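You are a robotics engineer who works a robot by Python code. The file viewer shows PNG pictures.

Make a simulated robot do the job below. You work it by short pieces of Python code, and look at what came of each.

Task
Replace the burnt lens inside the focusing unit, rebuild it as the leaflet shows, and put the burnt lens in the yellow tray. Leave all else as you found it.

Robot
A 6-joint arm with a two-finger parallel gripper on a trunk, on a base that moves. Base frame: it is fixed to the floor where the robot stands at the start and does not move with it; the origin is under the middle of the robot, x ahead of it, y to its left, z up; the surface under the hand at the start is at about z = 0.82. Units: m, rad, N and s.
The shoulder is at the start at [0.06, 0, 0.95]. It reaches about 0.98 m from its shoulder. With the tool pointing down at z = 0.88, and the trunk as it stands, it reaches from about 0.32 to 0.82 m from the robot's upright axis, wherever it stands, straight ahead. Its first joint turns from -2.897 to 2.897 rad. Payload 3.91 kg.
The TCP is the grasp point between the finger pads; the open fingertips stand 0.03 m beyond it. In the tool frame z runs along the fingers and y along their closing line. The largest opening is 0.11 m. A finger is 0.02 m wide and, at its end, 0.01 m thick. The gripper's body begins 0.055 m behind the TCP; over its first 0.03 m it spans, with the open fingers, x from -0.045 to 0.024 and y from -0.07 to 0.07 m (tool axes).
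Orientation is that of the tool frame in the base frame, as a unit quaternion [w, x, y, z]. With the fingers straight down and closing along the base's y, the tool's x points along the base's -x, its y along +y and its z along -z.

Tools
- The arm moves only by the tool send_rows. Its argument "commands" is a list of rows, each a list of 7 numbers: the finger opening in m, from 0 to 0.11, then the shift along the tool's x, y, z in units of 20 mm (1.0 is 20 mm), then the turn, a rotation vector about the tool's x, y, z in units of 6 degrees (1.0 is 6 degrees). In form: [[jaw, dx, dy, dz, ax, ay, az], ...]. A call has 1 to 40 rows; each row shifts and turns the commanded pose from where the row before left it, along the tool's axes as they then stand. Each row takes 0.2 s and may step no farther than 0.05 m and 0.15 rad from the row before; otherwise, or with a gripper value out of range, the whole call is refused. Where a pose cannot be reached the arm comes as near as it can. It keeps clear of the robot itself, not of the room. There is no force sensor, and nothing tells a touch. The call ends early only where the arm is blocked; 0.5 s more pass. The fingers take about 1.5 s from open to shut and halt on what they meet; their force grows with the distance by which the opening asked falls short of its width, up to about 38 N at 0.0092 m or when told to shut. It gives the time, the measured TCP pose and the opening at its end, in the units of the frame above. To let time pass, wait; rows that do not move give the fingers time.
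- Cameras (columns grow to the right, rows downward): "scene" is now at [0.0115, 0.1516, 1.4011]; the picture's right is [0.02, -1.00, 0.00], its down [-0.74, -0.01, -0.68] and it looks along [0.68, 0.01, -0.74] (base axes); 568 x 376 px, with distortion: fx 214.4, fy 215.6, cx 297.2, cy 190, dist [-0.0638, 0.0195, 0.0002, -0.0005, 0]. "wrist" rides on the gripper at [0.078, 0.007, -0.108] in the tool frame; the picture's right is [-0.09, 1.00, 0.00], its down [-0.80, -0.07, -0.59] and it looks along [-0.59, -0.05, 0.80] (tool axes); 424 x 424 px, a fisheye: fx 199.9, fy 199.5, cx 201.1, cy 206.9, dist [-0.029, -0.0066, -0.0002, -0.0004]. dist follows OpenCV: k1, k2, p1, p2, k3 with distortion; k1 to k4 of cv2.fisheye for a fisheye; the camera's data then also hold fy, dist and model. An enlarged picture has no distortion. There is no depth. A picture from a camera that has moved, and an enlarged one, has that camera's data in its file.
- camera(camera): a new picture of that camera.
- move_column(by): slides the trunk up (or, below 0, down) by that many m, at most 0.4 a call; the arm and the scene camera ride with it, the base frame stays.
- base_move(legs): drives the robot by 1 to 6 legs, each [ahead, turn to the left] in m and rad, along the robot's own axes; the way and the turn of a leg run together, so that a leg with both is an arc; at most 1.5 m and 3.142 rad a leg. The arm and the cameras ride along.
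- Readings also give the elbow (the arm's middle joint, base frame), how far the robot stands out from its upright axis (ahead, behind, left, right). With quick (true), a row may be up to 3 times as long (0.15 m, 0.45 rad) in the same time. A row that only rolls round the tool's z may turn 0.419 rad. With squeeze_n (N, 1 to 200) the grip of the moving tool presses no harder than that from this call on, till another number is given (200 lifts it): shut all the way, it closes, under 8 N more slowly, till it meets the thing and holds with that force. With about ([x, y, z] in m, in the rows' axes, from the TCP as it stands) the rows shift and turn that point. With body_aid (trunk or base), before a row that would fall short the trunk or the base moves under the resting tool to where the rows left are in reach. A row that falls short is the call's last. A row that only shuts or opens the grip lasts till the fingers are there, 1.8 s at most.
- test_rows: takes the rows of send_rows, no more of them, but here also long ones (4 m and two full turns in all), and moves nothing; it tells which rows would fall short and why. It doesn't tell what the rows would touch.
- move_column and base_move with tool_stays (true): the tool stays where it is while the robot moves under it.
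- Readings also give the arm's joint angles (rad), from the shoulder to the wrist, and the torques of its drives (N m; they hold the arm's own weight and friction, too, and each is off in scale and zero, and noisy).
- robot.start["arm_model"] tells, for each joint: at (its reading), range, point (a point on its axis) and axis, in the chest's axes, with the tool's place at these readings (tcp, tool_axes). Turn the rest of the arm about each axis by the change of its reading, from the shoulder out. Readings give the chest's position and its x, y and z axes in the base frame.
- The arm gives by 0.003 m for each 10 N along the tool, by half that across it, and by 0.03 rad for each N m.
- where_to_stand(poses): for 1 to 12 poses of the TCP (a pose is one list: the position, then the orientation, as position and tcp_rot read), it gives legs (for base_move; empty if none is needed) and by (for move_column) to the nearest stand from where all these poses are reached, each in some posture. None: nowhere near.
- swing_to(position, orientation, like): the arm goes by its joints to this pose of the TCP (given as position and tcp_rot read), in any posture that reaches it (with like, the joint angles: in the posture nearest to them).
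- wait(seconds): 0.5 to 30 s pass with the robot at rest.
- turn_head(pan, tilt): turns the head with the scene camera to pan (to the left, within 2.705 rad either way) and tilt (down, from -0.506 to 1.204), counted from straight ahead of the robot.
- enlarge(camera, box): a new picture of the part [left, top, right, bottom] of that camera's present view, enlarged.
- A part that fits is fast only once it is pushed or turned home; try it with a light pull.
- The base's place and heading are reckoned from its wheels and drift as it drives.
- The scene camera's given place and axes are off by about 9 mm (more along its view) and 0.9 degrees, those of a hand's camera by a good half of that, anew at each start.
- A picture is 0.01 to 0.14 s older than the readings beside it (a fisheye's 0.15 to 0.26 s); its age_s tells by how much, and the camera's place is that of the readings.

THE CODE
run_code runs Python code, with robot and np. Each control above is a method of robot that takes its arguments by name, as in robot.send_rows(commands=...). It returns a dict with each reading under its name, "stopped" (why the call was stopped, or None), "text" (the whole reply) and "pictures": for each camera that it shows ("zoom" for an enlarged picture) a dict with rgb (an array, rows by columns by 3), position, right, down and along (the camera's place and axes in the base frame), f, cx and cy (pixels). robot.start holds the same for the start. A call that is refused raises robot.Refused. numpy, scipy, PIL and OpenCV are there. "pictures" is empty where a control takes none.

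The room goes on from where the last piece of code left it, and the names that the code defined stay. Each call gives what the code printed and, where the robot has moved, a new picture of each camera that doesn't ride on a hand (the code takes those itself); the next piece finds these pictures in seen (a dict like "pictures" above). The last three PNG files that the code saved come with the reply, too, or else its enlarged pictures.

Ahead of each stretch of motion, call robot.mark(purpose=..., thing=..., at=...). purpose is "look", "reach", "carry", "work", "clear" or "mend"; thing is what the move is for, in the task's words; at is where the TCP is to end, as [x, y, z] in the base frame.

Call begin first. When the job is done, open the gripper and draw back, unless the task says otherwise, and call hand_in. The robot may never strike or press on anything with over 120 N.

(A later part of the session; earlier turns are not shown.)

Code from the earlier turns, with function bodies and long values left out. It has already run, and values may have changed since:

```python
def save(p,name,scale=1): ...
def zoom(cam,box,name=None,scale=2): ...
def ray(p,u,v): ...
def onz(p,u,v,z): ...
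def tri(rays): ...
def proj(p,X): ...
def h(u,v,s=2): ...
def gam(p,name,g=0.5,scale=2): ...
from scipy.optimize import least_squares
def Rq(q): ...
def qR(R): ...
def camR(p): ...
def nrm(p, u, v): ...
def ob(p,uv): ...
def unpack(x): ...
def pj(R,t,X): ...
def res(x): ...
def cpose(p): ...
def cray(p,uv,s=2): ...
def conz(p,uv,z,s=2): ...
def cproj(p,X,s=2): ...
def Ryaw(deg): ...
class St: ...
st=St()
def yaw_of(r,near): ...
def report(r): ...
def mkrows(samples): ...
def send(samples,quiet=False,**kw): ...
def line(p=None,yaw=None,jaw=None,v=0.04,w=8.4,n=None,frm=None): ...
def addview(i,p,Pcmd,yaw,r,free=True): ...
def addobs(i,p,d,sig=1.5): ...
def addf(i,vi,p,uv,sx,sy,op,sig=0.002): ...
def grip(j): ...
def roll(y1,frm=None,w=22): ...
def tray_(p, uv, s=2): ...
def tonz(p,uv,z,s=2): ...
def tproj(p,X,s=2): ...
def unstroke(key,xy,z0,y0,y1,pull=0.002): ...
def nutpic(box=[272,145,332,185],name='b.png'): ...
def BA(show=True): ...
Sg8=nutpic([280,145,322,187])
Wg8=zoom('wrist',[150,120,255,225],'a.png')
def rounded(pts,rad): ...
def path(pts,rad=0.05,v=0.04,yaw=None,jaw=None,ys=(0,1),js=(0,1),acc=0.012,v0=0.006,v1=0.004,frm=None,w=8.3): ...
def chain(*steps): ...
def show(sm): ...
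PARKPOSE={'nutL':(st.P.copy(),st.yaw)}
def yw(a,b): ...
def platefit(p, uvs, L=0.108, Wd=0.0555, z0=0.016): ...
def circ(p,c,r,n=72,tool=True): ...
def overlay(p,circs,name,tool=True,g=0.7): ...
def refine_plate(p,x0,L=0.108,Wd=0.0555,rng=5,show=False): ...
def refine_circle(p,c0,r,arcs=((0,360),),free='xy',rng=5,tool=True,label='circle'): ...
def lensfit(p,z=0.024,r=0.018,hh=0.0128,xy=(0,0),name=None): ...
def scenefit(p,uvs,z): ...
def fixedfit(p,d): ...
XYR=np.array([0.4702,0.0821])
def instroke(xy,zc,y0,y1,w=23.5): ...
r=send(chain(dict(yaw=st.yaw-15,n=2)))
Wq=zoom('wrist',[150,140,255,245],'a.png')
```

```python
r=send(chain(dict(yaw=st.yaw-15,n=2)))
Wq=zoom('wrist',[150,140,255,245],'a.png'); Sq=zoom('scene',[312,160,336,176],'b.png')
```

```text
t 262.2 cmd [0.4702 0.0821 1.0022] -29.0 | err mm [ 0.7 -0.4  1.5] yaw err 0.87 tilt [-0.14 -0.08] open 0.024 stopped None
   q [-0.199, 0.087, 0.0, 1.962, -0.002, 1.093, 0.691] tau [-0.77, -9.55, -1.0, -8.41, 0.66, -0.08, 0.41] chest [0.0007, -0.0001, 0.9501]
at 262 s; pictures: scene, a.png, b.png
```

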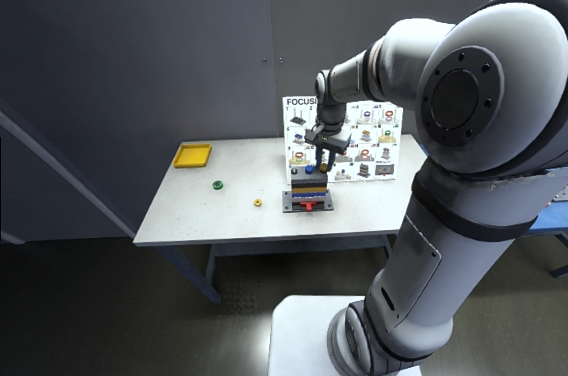

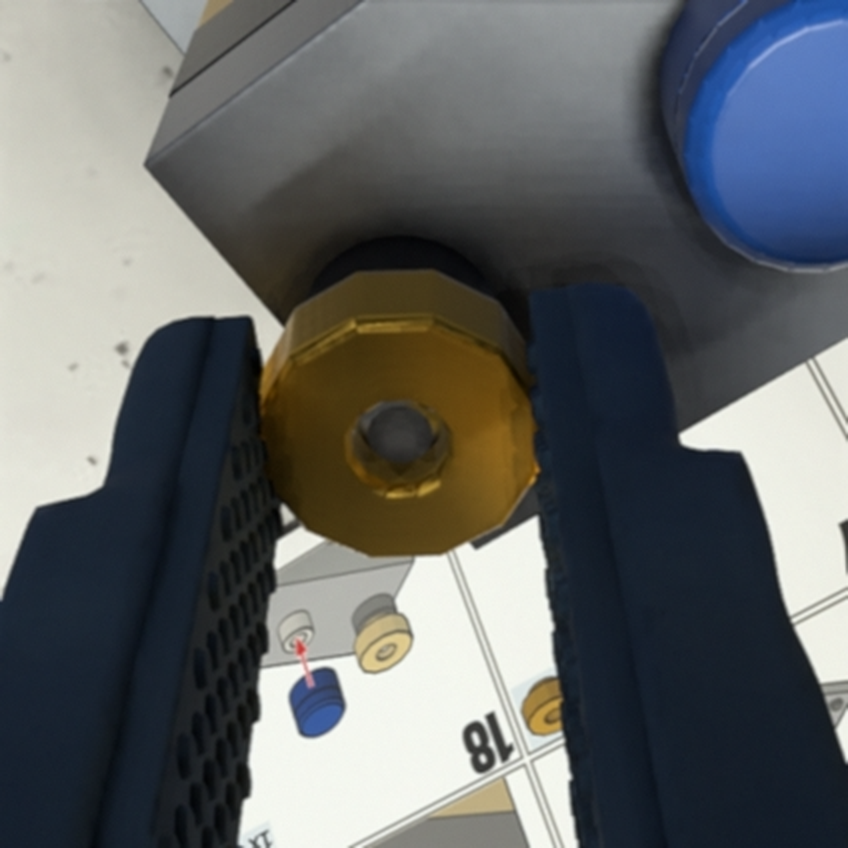

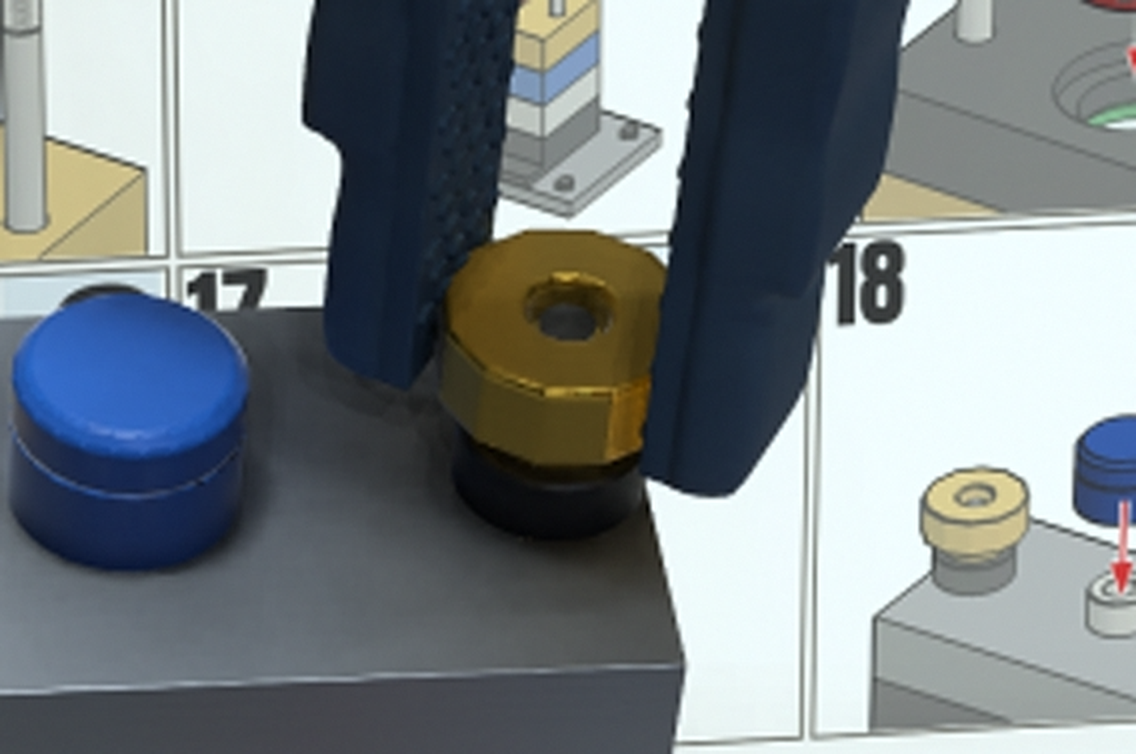

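```python
r=send(chain(dict(yaw=st.yaw-12,n=2)))
Wq=zoom('wrist',[150,140,255,245],'a.png'); Sq=zoom('scene',[312,160,336,176],'b.png')
```

```text
t 263.0 cmd [0.4702 0.0821 1.0022] -41.0 | err mm [ 0.7 -0.5  1.4] yaw err 0.65 tilt [-0.15 -0.07] open 0.0246 stopped None
   q [-0.199, 0.087, 0.0, 1.962, -0.002, 1.093, 0.902] tau [-1.26, -10.11, -1.12, -8.63, 0.35, 0.03, 0.32] chest [0.0007, -0.0001, 0.9501]
at 263 s; pictures: scene, a.png, b.png
```

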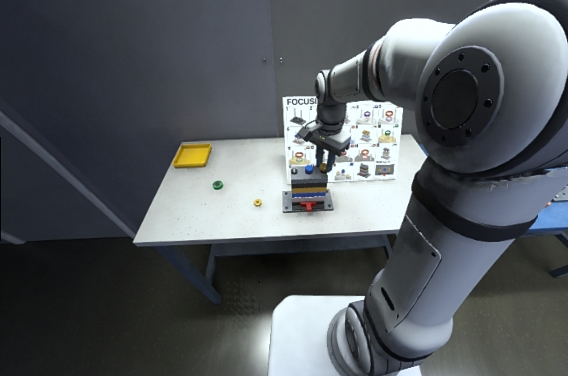

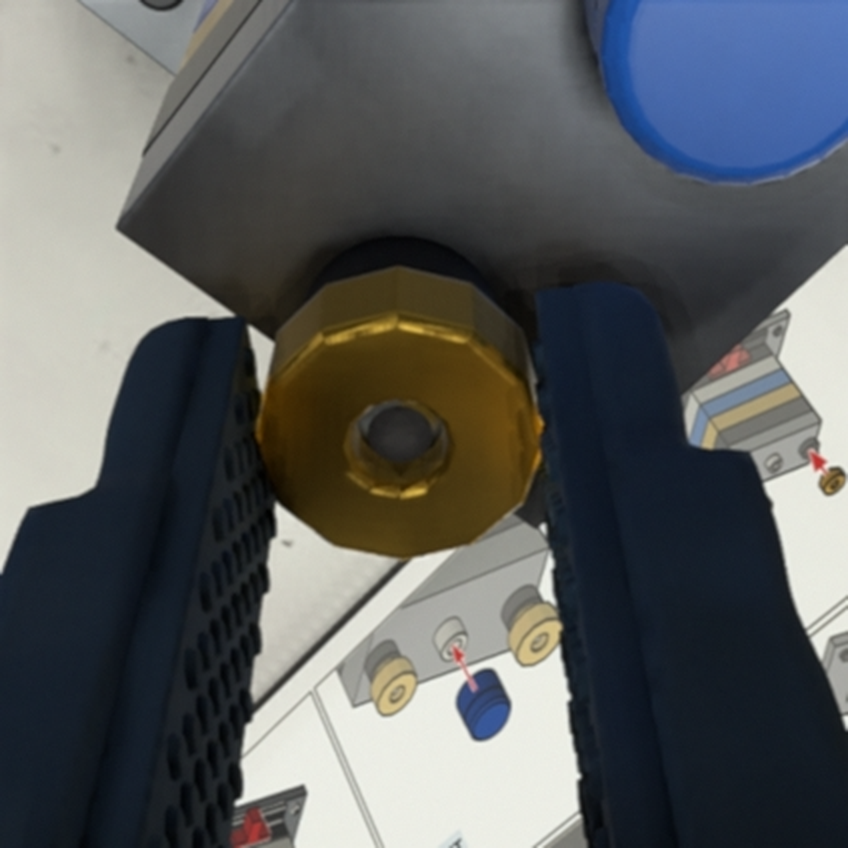

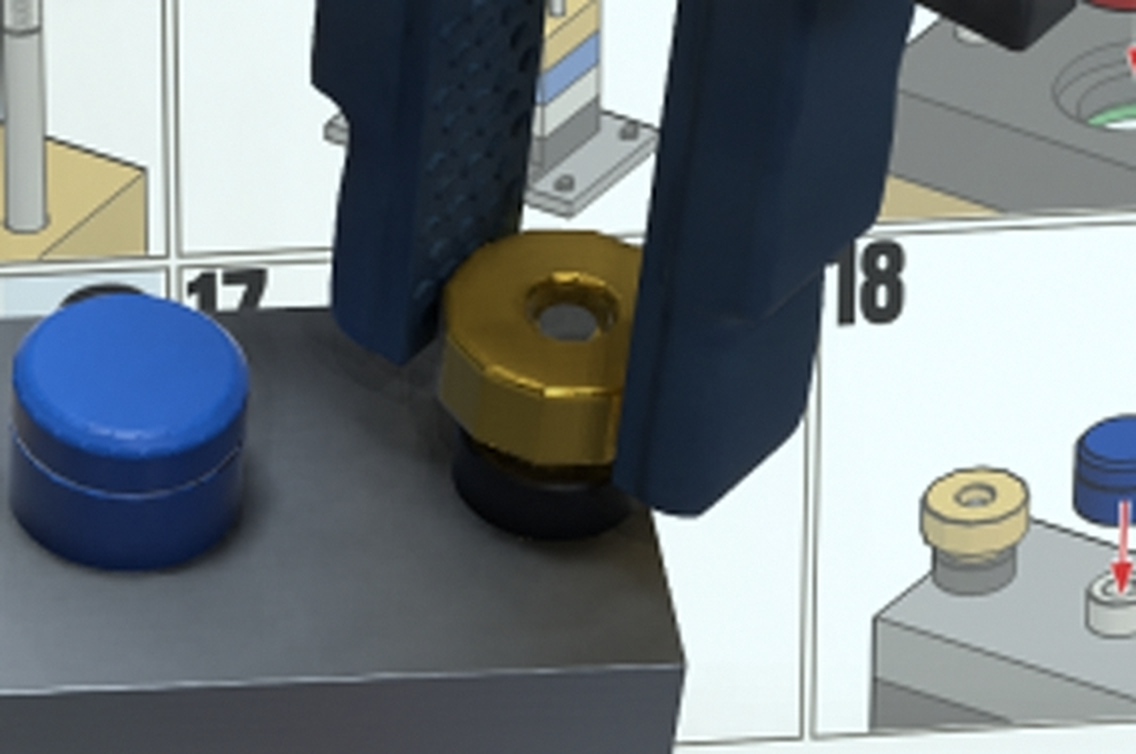

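```python
send(chain(dict(jaw=0.036)))
T=PARKPOSE['nutL'][0]+[0.0,0.0,0.0005]
robot.mark(purpose='reach',thing='left thumb nut',at=T.tolist())
sm=chain(dict(pts=[[*st.P[:2],1.045],[*T[:2],1.045],T],rad=[0.02,0.08],yaw=187,ys=(0.06,0.72),v1=0.002)); print(len(sm))
send(sm)
Wq=zoom('wrist',[150,140,255,245],'a.png'); Sb7=zoom('scene',[280,150,340,190],'b.png')
```

```text
t 263.5 cmd [0.4702 0.0821 1.0022] -41.0 | err mm [0.5 0.  0.6] yaw err 0.14 tilt [-0.04 -0.11] open 0.0353 stopped None
   q [-0.199, 0.089, 0.0, 1.962, -0.002, 1.093, 0.911] tau [-1.34, -10.21, -0.96, -8.38, 0.08, -0.06, 0.09] chest [0.0008, -0.0001, 0.9501]
34
t 270.8 cmd [0.45   0.295  0.8549] 187.0 | err mm [-1.5  0.1  1. ] yaw err -0.12 tilt [ 0.01 -0.23] open 0.0353 stopped None
   q [-0.649, 0.429, 0.0, 1.932, -0.003, 0.784, -2.611] tau [-1.71, -14.97, -1.04, -7.19, 0.05, 0.02, 0.11] chest [0.0007, -0.0001, 0.9501]
at 271 s; pictures: scene, a.png, b.png
```

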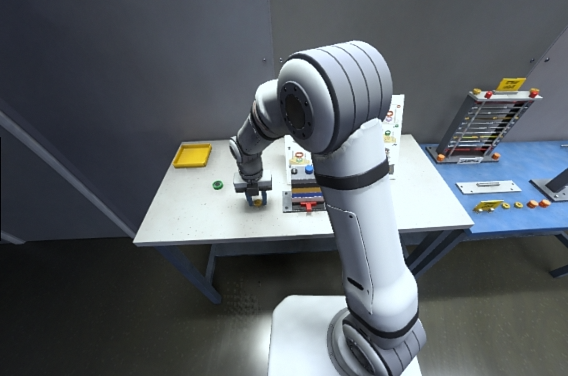

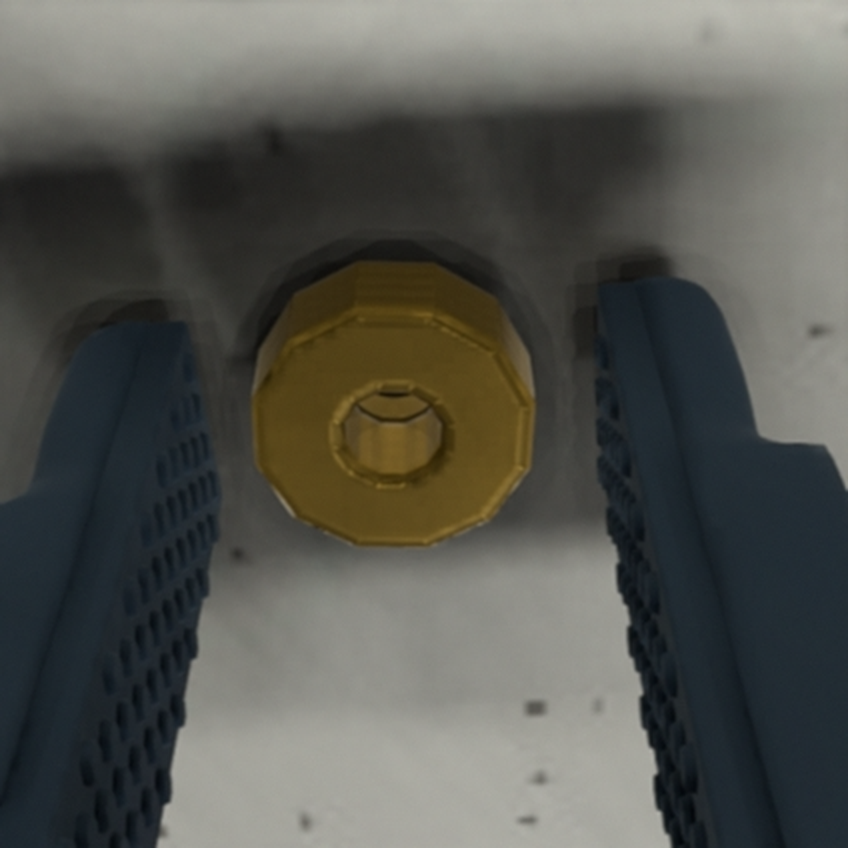

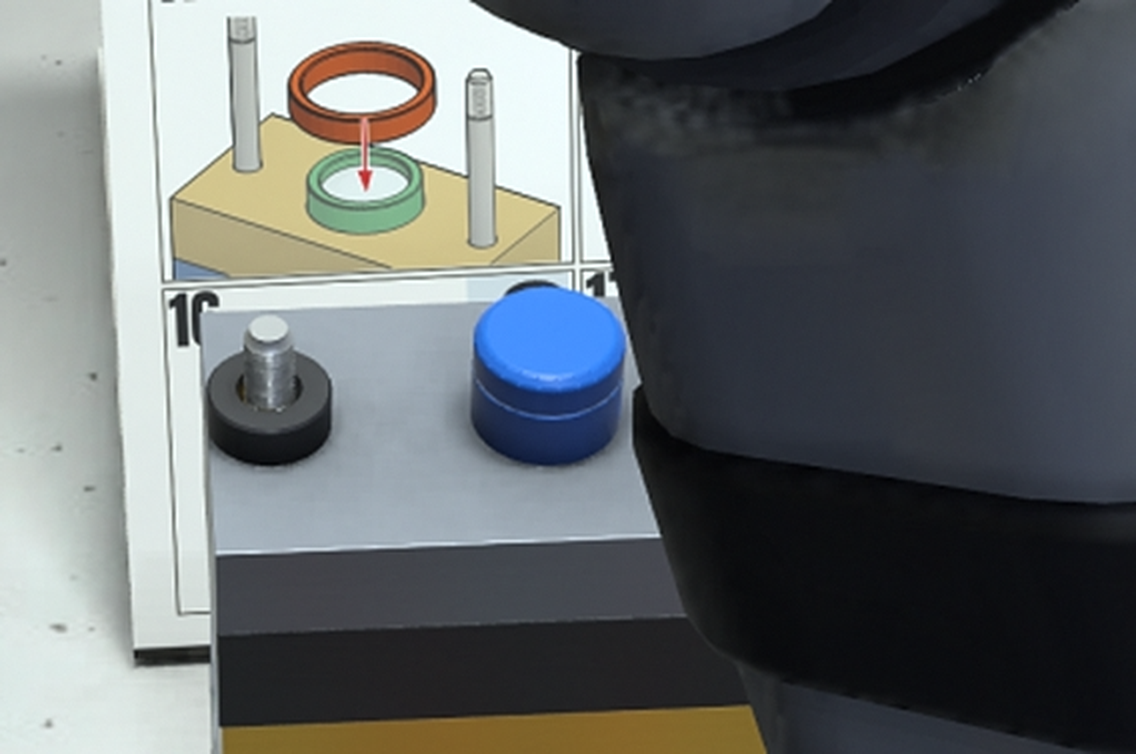

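```python
c=tonz(Wq,(392,436),0.0205); print(c)
d=Ryaw(st.yaw)@np.array([c[0]*0.9,c[1]*0.6,0])
r=send(chain(dict(p=st.P+d,n=1),dict(jaw=0.0),dict(hold=1)))
assert 0.022<r['opening']<0.026
H=np.array([0.4630,0.1697,1.0205])
robot.mark(purpose='carry',thing='left thumb nut',at=[0.463,0.1697,1.007])
send(chain(dict(pts=[[*st.P[:2],1.045],[*H[:2],1.045],H],rad=[0.07,0.018],v1=0.002)))
Wq=zoom('wrist',[150,120,255,225],'a.png'); Wq2=zoom('wrist',[120,70,290,240],'c.png'); Sq=zoom('scene',[274,150,316,178],'b.png')
```

```text
[ 0.0014 -0.0006  0.0205]
t 272.0 cmd [0.4512 0.2955 0.8549] 187.0 | err mm [-1.6 -0.8  1.4] yaw err -0.12 tilt [ 0.01 -0.23] open 0.0228 stopped None
   q [-0.648, 0.433, 0.0, 1.927, -0.002, 0.785, -2.613] tau [-1.25, -14.62, -1.03, -6.87, 0.02, -0.09, 0.07] chest [0.0008, 0.0, 0.9501]
t 274.6 cmd [0.463  0.1697 1.0205] 187.0 | err mm [-2.1  0.   2.1] yaw err -0.12 tilt [ 0.01 -0.23] open 0.0228 stopped None
   q [-0.4, 0.112, 0.0, 1.878, -0.003, 1.154, -2.861] tau [-1.97, -11.73, -1.1, -9.16, -0.02, 0.04, 0.18] chest [0.001, 0.0001, 0.9502]
at 275 s; pictures: scene, a.png, c.png, b.png
```

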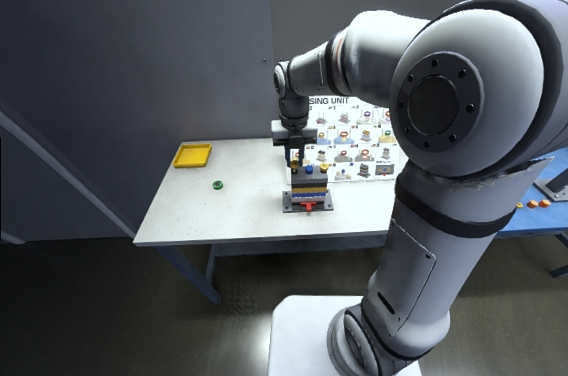

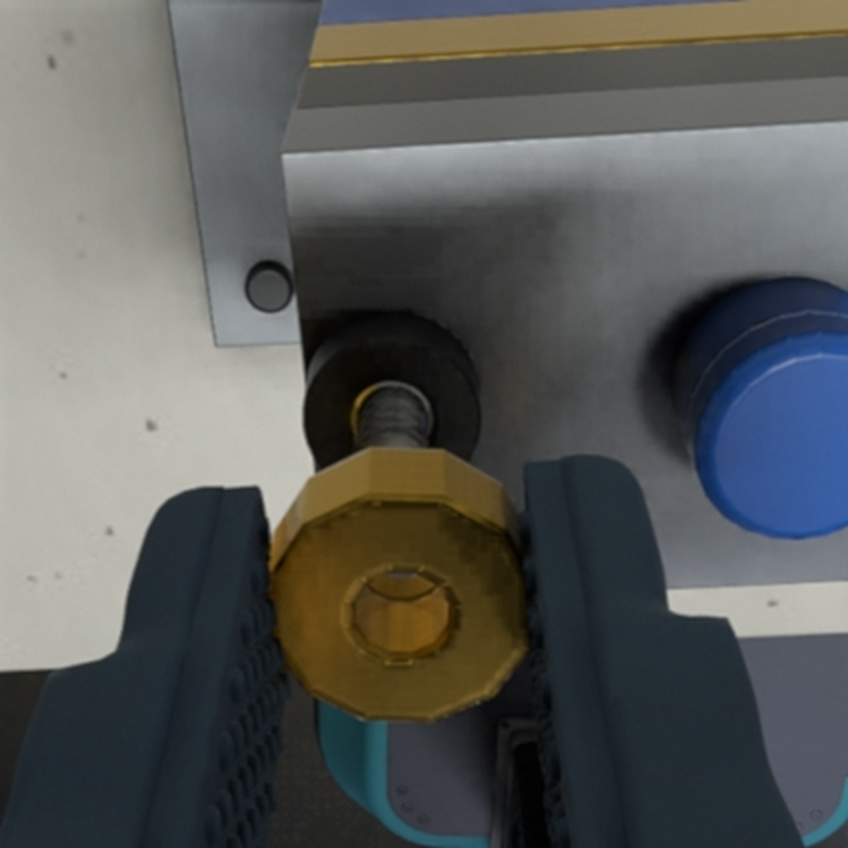

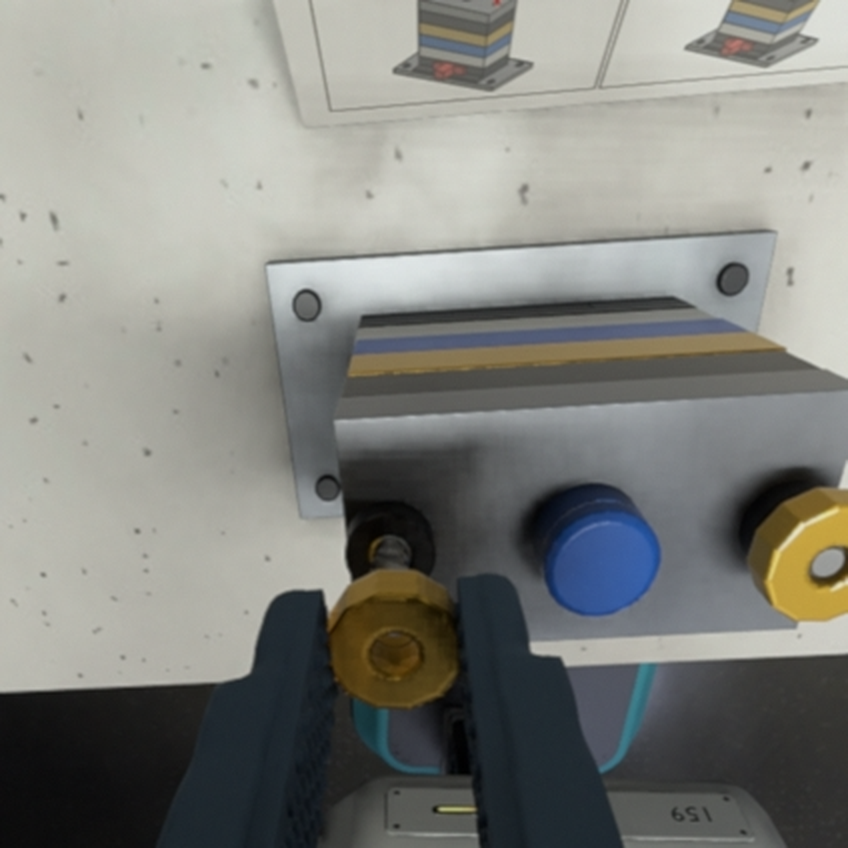

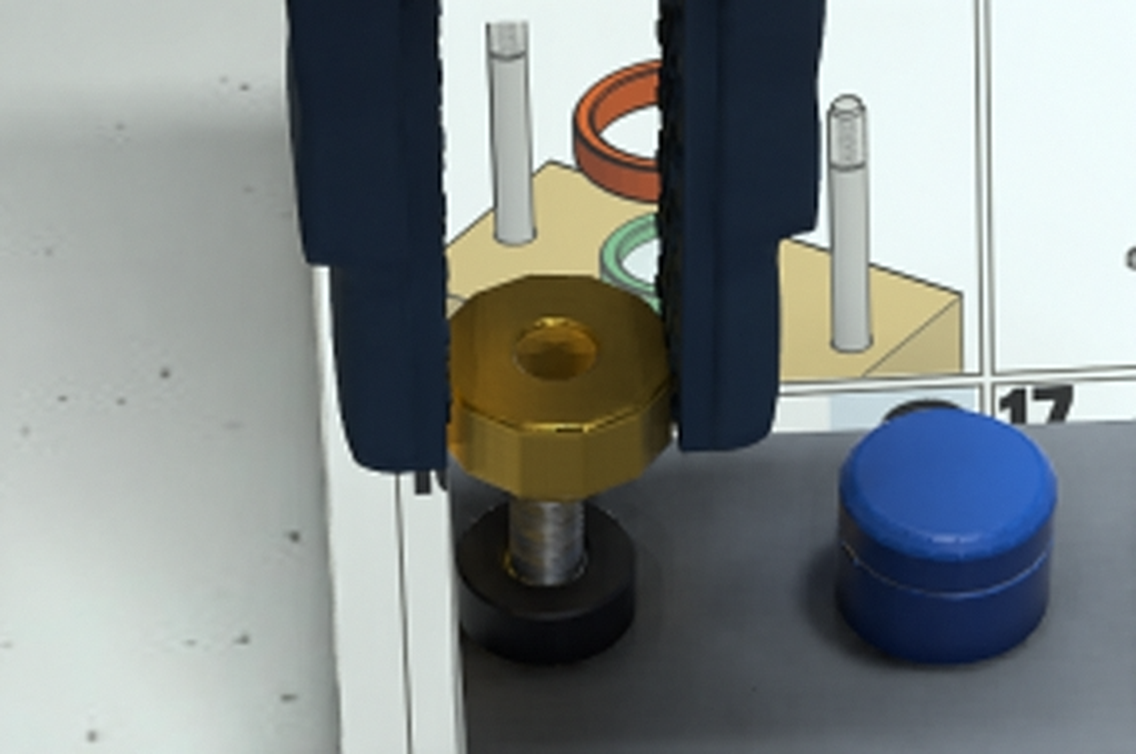

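```python
rd=np.array(st.last['position']); Rr=Rq(st.last['tcp_rot'])
x=fixedfit(Wq2,{'bBR':(776,232),'bFL':(300,518),'boltFL':(327,489),'bBL':(266,263),'boltBL':(306,305)})
for z in (0.020,0.021):
    c=tonz(Wq,(400,615),z); print('nut tool',c,'world',rd+Rr@c, 'scene',conz(Sq,(556,348),rd[2]-z))
zs=rd[2]-0.967
print('rod at spacer top, tool',tonz(Wq,(393,416),zs))
print('rod L in tool by reading',Rr.T@(np.array([0.4626,0.1698,0.9805])-rd))
print('rod base scene',conz(Sq,(547,559),0.967))
```

```text
pose corr mm/mrad [-0.87 -1.12  0.32  9.13] [ 1.1 -0.7 -0.3 -0.4 -0.5  0.  -1.   0.4  0.5  1.   0.8  1.8]
nut tool [ 0.0003 -0.0001  0.02  ] world [0.4612 0.1697 1.0026] scene [0.4561 0.1682 1.0026]
nut tool [-0.0003 -0.0001  0.021 ] world [0.4606 0.1697 1.0016] scene [0.4573 0.1682 1.0016]
rod at spacer top, tool [ 0.0039 -0.0008  0.0556]
rod L in tool by reading [ 0.0017 -0.0001  0.0421]
rod base scene [0.462  0.1696 0.967 ]
at 275 s; pictures: none, as the robot has not moved
```

```python
def handfit(Sp,fing,Wp,wobs,op):
    Rr=Rq(st.last['tcp_rot']); rd=np.array(st.last['position'])
    def f(x):
        o=[(cproj(Sp,rd+x+Rr@np.array([sx*0.0094,sy*(op/2+0.0015),0.03]))-uv) for uv,sx,sy in fing]
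        o+=[(tproj(Wp,Rr.T@(np.array(X)-rd-x))-uv) for uv,X in wobs]
        return np.concatenate(o)
    s=least_squares(f,np.zeros(3),x_scale=0.001); print('hand corr mm',np.round(s.x*1000,2),np.round(s.fun,1)); return rd+s.x
Ph=handfit(Sq,[((445,470),-1,-1),((680,451),-1,1)],Wq,[((393,416),[0.4625,0.1698,0.967]),((282,153),[0.4892,0.1818,0.959])],0.0233)
print(Ph)
# same fit on the picture taken when this nut was lifted off, as a check
keep=st.last; st.last=[l[3] for l in st.log if abs(l[3]['t']-47.9)<0.05][0]
Ph8=handfit(Sg8,[((370,314),-1,-1),((530,301),-1,1)],Wg8,[((405,394),[0.4625,0.1698,0.967]),((304,146),[0.4896,0.1819,0.959])],0.0233); print(Ph8)
st.last=keep
o,d=cray(Sq,(556,348)); o2,d2=tray_(Wq,(400,615)); print('nut top',tri([(o,d),(Ph+Rr@o2,Rr@d2)]))
```

```text
hand corr mm [-1.65 -1.08 -0.07] [-7.2 -2.1  6.1  1.3 -1.4  5.1  0.3 -4.6]
[0.4592 0.1686 1.0225]
hand corr mm [-0.56 -0.13  0.17] [-6.6 -1.4  1.2  0.6 -2.9  3.3 -1.2 -3. ]
[0.463  0.17   1.0377]
nut top (array([0.4584, 0.1684, 1.0007]), [np.float64(0.00016830946121373488), np.float64(0.00016830946121376518)])
at 275 s; pictures: none, as the robot has not moved
```

```python
send(chain(dict(p=st.P+[0.0038,0.0012,-0.001],n=2)))
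Wq=zoom('wrist',[150,120,255,225],'a.png'); Sq=zoom('scene',[274,150,316,178],'b.png')
print({k:v for k,v in st.last.items() if k in('robot x, y, heading','chest axes')})
```

```text
t 275.2 cmd [0.4668 0.1709 1.0195] 187.0 | err mm [-1.1 -0.1  0.2] yaw err -0.12 tilt [ 0.01 -0.23] open 0.0228 stopped None
   q [-0.4, 0.126, 0.0, 1.866, -0.003, 1.154, -2.861] tau [-2.22, -11.34, -0.65, -8.86, 0.05, -0.07, 0.16] chest [0.0009, 0.0, 0.9501]
{'robot x, y, heading': [0.0001, -0.0004, -0.001], 'chest axes': [[1.0, 0.0, -0.0003], [0.0, 1.0, -0.0001], [0.0003, 0.0001, 1.0]]}
at 275 s; pictures: scene, a.png, b.png
```

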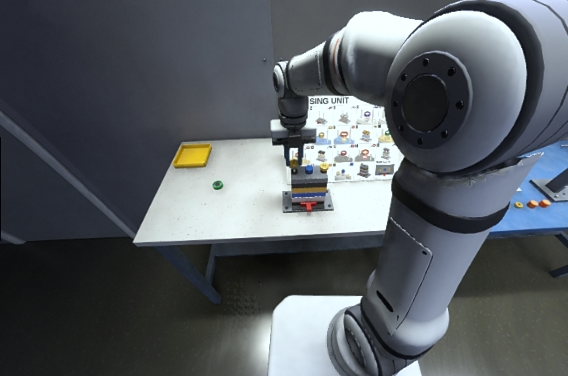

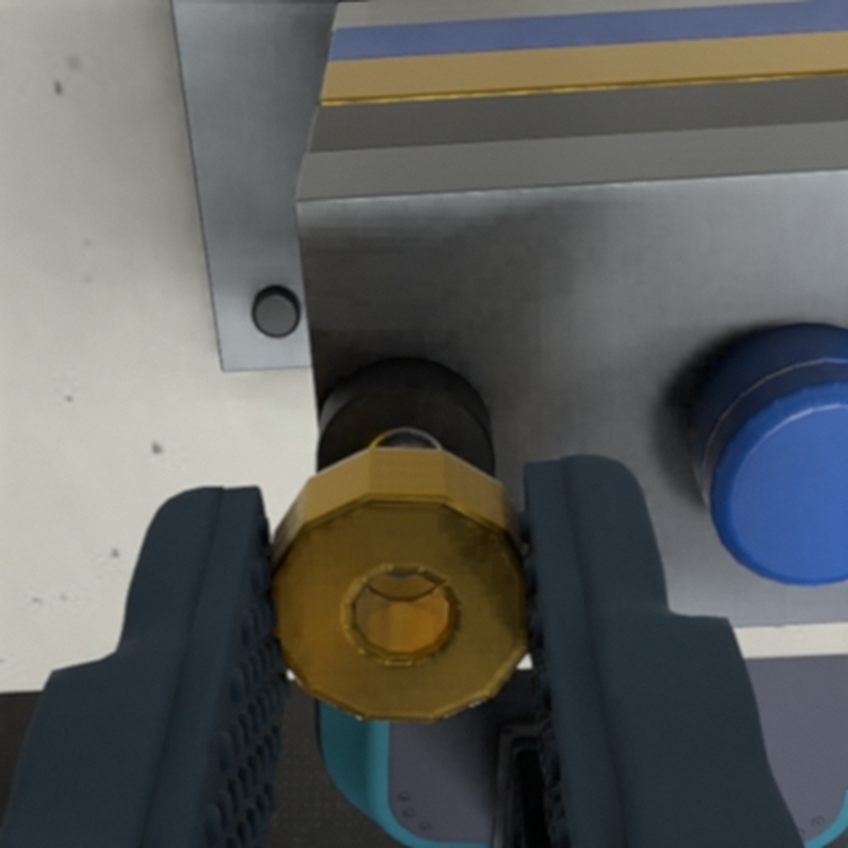

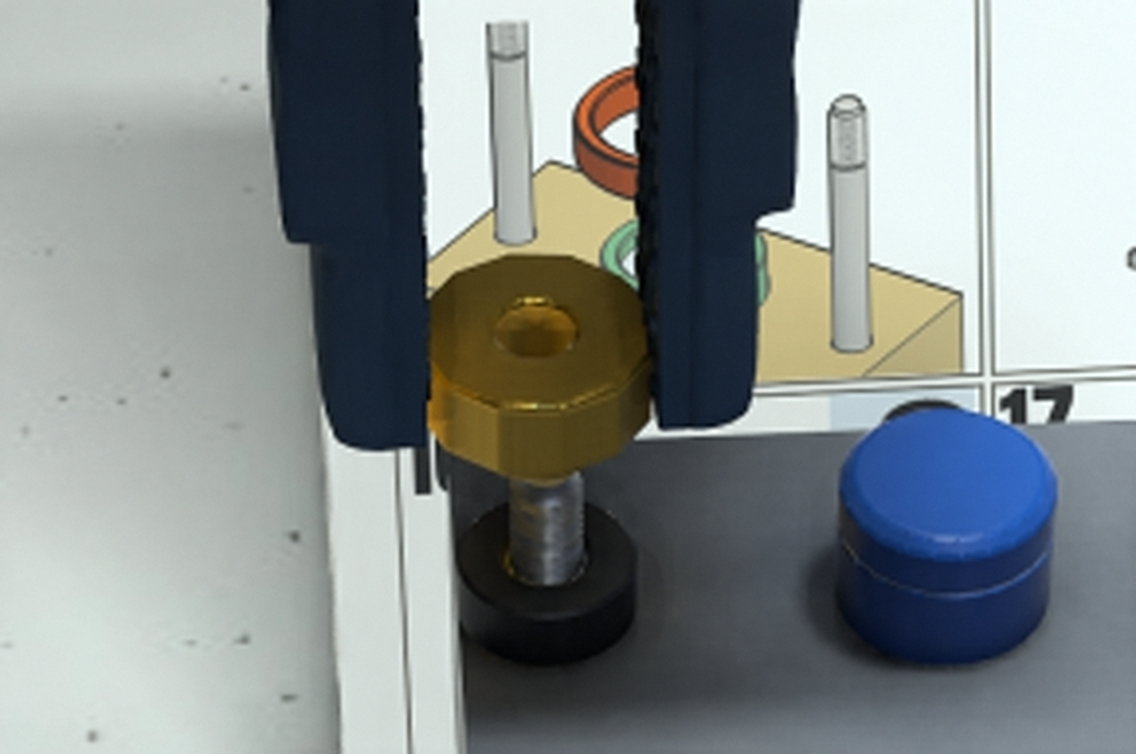

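```python
Rr=Rq(st.last['tcp_rot'])
Ph=handfit(Sq,[((425,447),-1,-1),((660,428),-1,1)],Wq,[((406,463),[0.4625,0.1698,0.967]),((296,202),[0.4892,0.1818,0.959])],0.0233)
o,d=cray(Sq,(537,326)); o2,d2=tray_(Wq,(400,615)); nt=tri([(o,d),(Ph+Rr@o2,Rr@d2)])[0]; print(Ph,'nut top',nt)
e=np.array([0.4626,0.1698])-nt[:2]; print(e)
assert np.linalg.norm(e)<0.0025
P1=st.P+[e[0]*0.8,e[1]*0.8,-0.001]
zt_=st.P[2]-(nt[2]-0.9877)-0.0015; print(zt_)
send(chain(dict(p=P1,n=2),dict(p=[*P1[:2],zt_],n=7),dict(hold=1)))
Wq=zoom('wrist',[150,140,255,245],'a.png'); Sq=zoom('scene',[272,145,332,185],'b.png')
```

```text
hand corr mm [-1.6  -0.32  1.7 ] [-3.1 -1.8  8.6  1.7  1.3  2.9  4.3 -2.6]
[0.4641 0.1705 1.0214] nut top [0.4633 0.1704 0.9996]
[-0.0007 -0.0006]
1.0060953331366067
t 277.3 cmd [0.4663 0.1704 1.0061] 187.0 | err mm [-2.4 -0.3  3. ] yaw err -0.12 tilt [-0.32 -0.36] open 0.0228 stopped None
   q [-0.398, 0.136, 0.0, 1.887, -0.002, 1.127, -2.862] tau [0.41, -8.19, -0.9, -8.35, -0.33, -1.51, 0.07] chest [-0.0009, -0.0003, 0.9504]
at 277 s; pictures: scene, a.png, b.png
```

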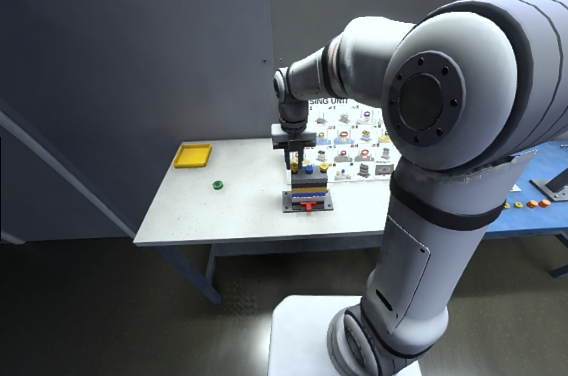

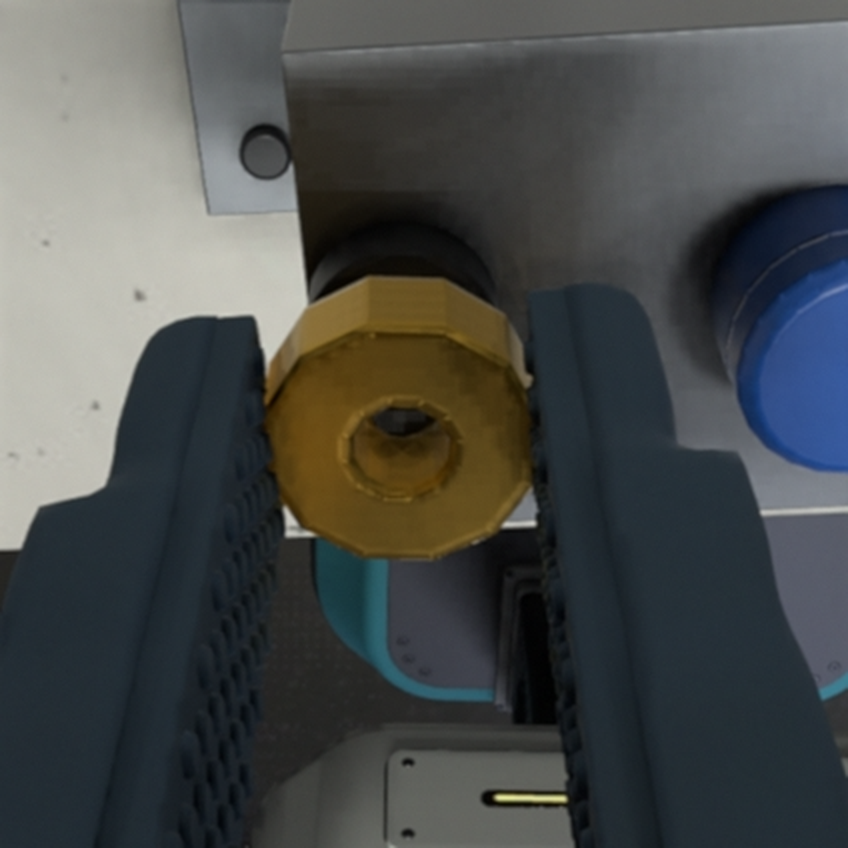

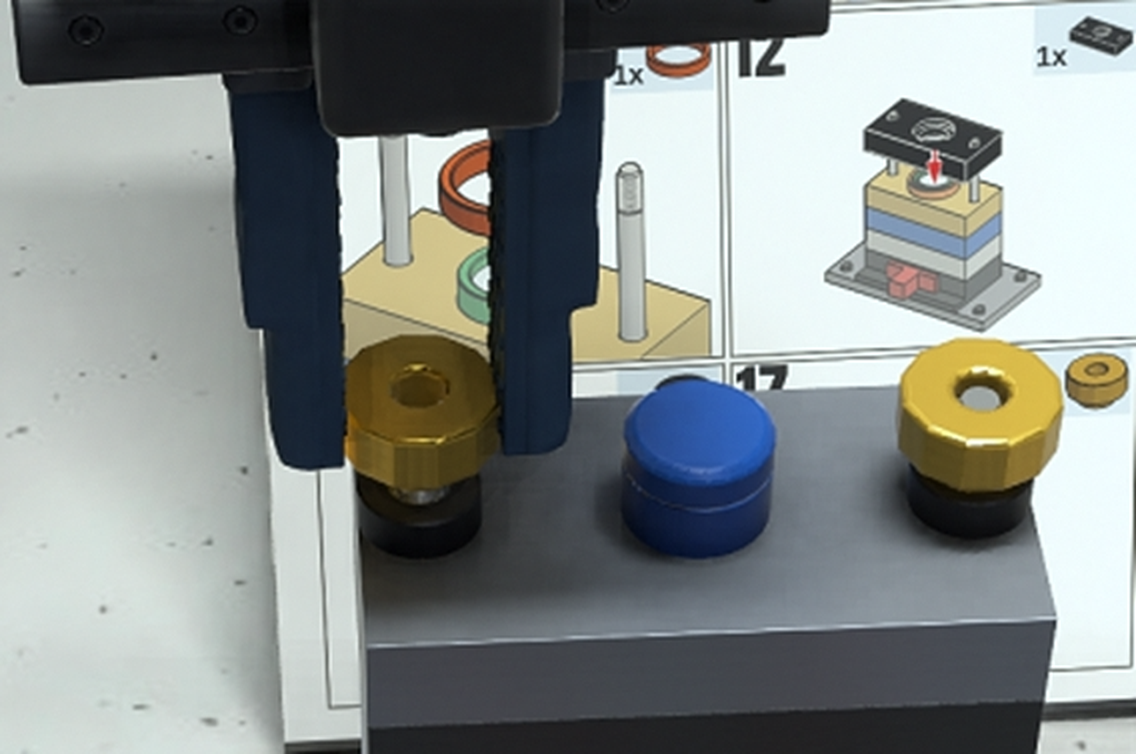

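```python
XYL=np.array([0.4643,0.1698])
robot.mark(purpose='work',thing='left thumb nut',at=[0.4643,0.1698,1.003])
send(chain(dict(p=[*XYL,1.0066],n=2),dict(yaw=-143,w=20)))
send(chain(dict(p=[*XYL,1.0098],n=2),dict(hold=1)))
Wq=zoom('wrist',[150,140,255,245],'a.png'); Sq=zoom('scene',[272,145,332,185],'b.png')
```

```text
t 281.9 cmd [0.4643 0.1698 1.0066] -143.0 | err mm [0.6 1.1 1.4] yaw err 0.34 tilt [0.22 0.07] open 0.0228 stopped None
   q [-0.398, 0.127, 0.0, 1.897, 0.002, 1.112, 2.887] tau [-0.03, -10.28, -1.07, -7.43, -0.8, 0.39, 0.05] chest [0.0015, 0.0006, 0.9496]
t 282.5 cmd [0.4643 0.1698 1.0098] -143.0 | err mm [ 0.6  1.1 -1.8] yaw err 0.34 tilt [0.22 0.07] open 0.0228 stopped None
   q [-0.398, 0.127, 0.0, 1.897, 0.002, 1.114, 2.889] tau [-0.21, -12.92, -0.7, -9.52, -0.73, 0.14, 0.11] chest [0.0017, 0.0007, 0.9494]
at 283 s; pictures: scene, a.png, b.png
```

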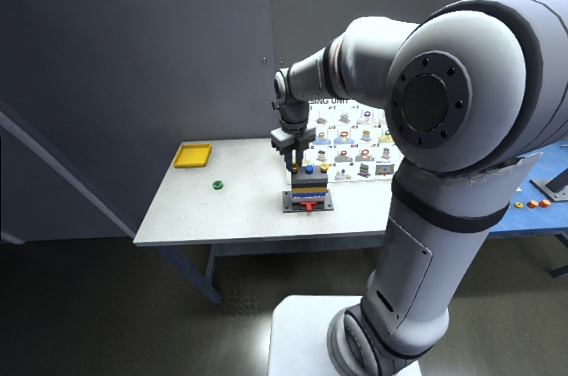

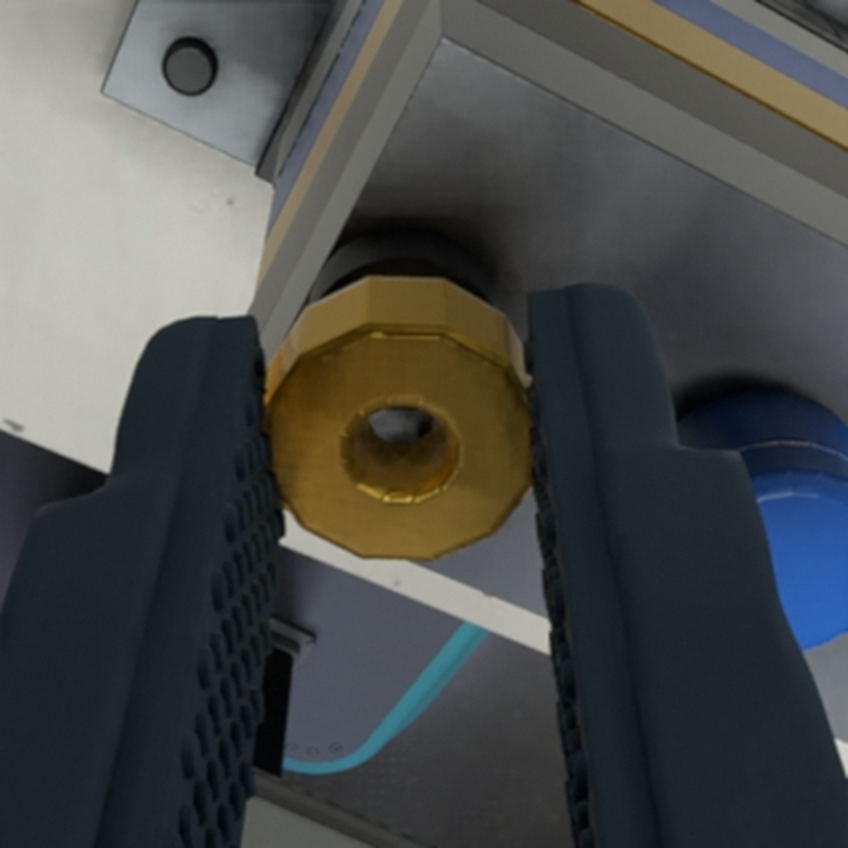

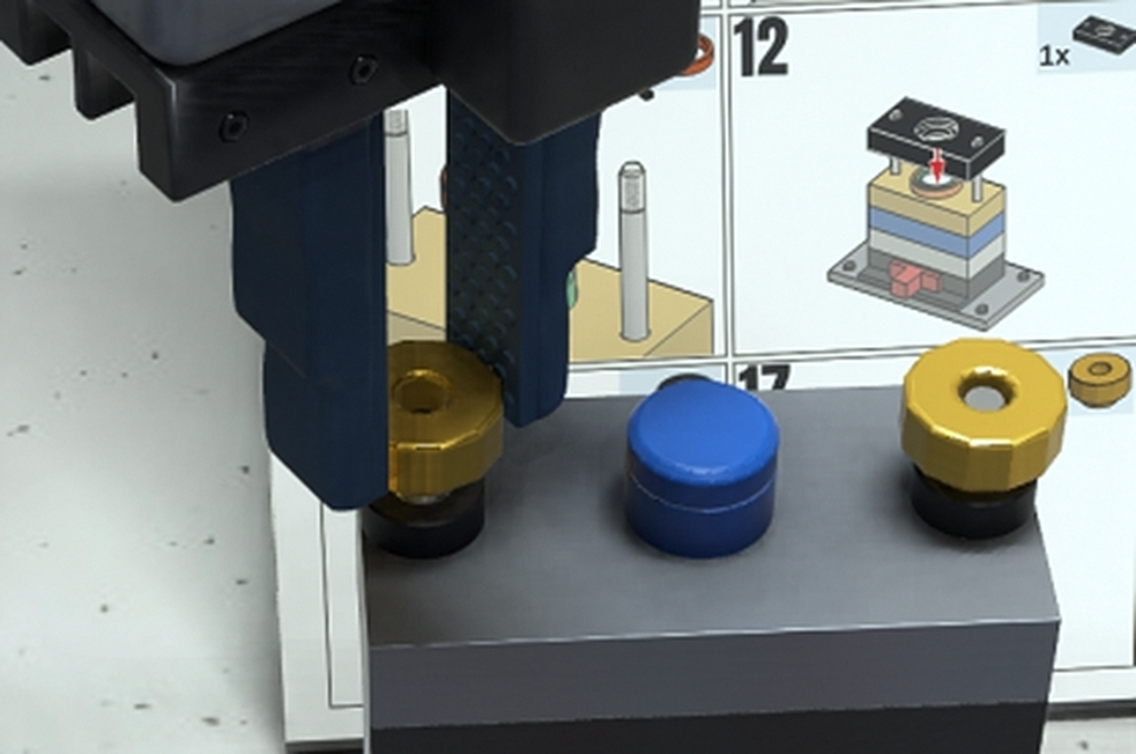

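```python
XYL=np.array([0.4640,0.1702])
for k,zc in enumerate((1.0056,1.0044,1.0032)):
    r=instroke(XYL,zc,187,-143)
    if abs(r['joint torques'][6]-0.1)>0.2: break
else:
    r=send(chain(dict(p=[*XYL,1.0018],n=1),dict(jaw=0.033),dict(yaw=187,w=23.5),dict(jaw=0.0),dict(yaw=187-160,w=18)))
Wq=zoom('wrist',[150,140,255,245],'a.png'); Sq=zoom('scene',[272,145,332,185],'b.png')
```

```text
t 291.5 cmd [0.464  0.1702 1.0048] -143.0 | err mm [ 0.1 -0.3  1.1] yaw err -0.27 tilt [0.07 0.14] open 0.0245 stopped None
   q [-0.398, 0.131, 0.0, 1.901, 0.003, 1.108, 2.897] tau [0.19, -11.07, -0.99, -8.33, -0.71, 0.16, 0.07] chest [0.0015, 0.0006, 0.9496]
t 300.8 cmd [0.464  0.1702 1.0036] -143.0 | err mm [-0.4  0.1 -1. ] yaw err 0.09 tilt [ 0.25 -0.04] open 0.0245 stopped None
   q [-0.4, 0.131, 0.0, 1.908, -0.002, 1.1, 2.897] tau [-1.42, -13.25, -1.22, -10.34, 0.09, -0.32, 0.08] chest [0.0017, 0.0004, 0.9495]
t 309.6 cmd [0.464  0.1702 1.0024] -143.0 | err mm [0.6 0.5 1.4] yaw err 0.2 tilt [0.14 0.29] open 0.023 stopped None
   q [-0.398, 0.133, 0.0, 1.902, 0.003, 1.105, 2.887] tau [0.75, -10.63, -0.92, -7.97, -0.32, 0.45, 0.11] chest [0.0016, 0.0006, 0.9496]
t 316.9 cmd [0.464  0.1702 1.0018] 27.0 | err mm [0.  1.1 2.4] yaw err 0.66 tilt [-0.25  0.06] open 0.023 stopped None
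   q [-0.398, 0.134, 0.0, 1.902, 0.003, 1.108, -0.086] tau [-0.4, -11.32, -1.12, -10.68, 0.17, -0.68, 0.4] chest [0.0014, 0.0004, 0.9495]
at 317 s; pictures: scene, a.png, b.png
```

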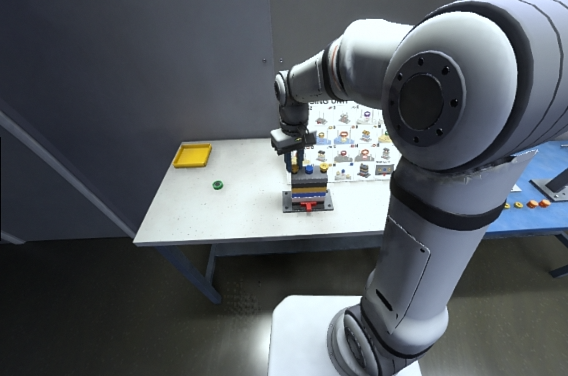

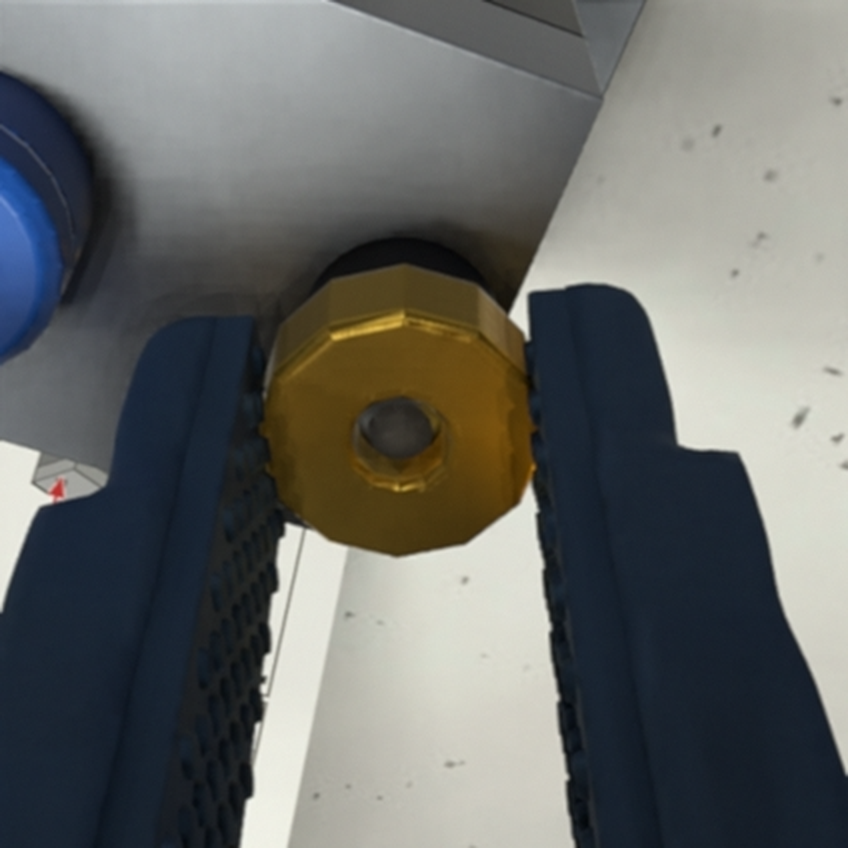

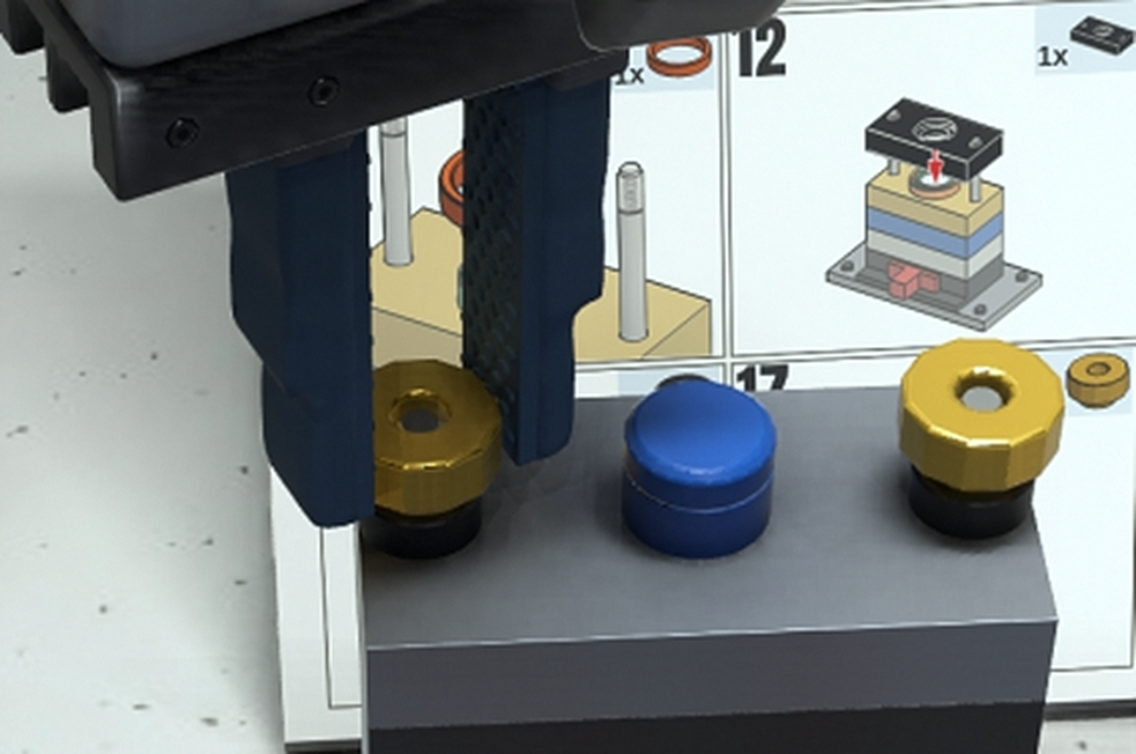

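```python
r=send(chain(dict(yaw=st.yaw-36,n=4)))
Sq1=zoom('scene',[283,160,307,176],'c.png')
r=send(chain(dict(yaw=st.yaw-11,n=2)))
Wq=zoom('wrist',[150,140,255,245],'a.png'); Sq=zoom('scene',[283,160,307,176],'b.png')
```

```text
t 318.0 cmd [0.464  0.1702 1.0018] -9.0 | err mm [-0.1 -0.3  2.4] yaw err 0.62 tilt [-0.02 -0.23] open 0.0245 stopped None
   q [-0.4, 0.136, 0.0, 1.901, -0.003, 1.107, 0.548] tau [-2.66, -10.98, -0.76, -9.08, 1.34, -0.42, 0.4] chest [-0.0007, -0.0001, 0.9488]
t 318.7 cmd [0.464  0.1702 1.0018] -20.0 | err mm [-0.5 -0.5  2.4] yaw err 0.19 tilt [-0.04 -0.23] open 0.0251 stopped None
   q [-0.4, 0.134, 0.0, 1.902, -0.003, 1.105, 0.745] tau [-3.88, -10.86, -1.21, -8.89, 1.16, -0.39, 0.24] chest [-0.0007, 0.0, 0.9488]
at 319 s; pictures: scene, c.png, a.png, b.png
```

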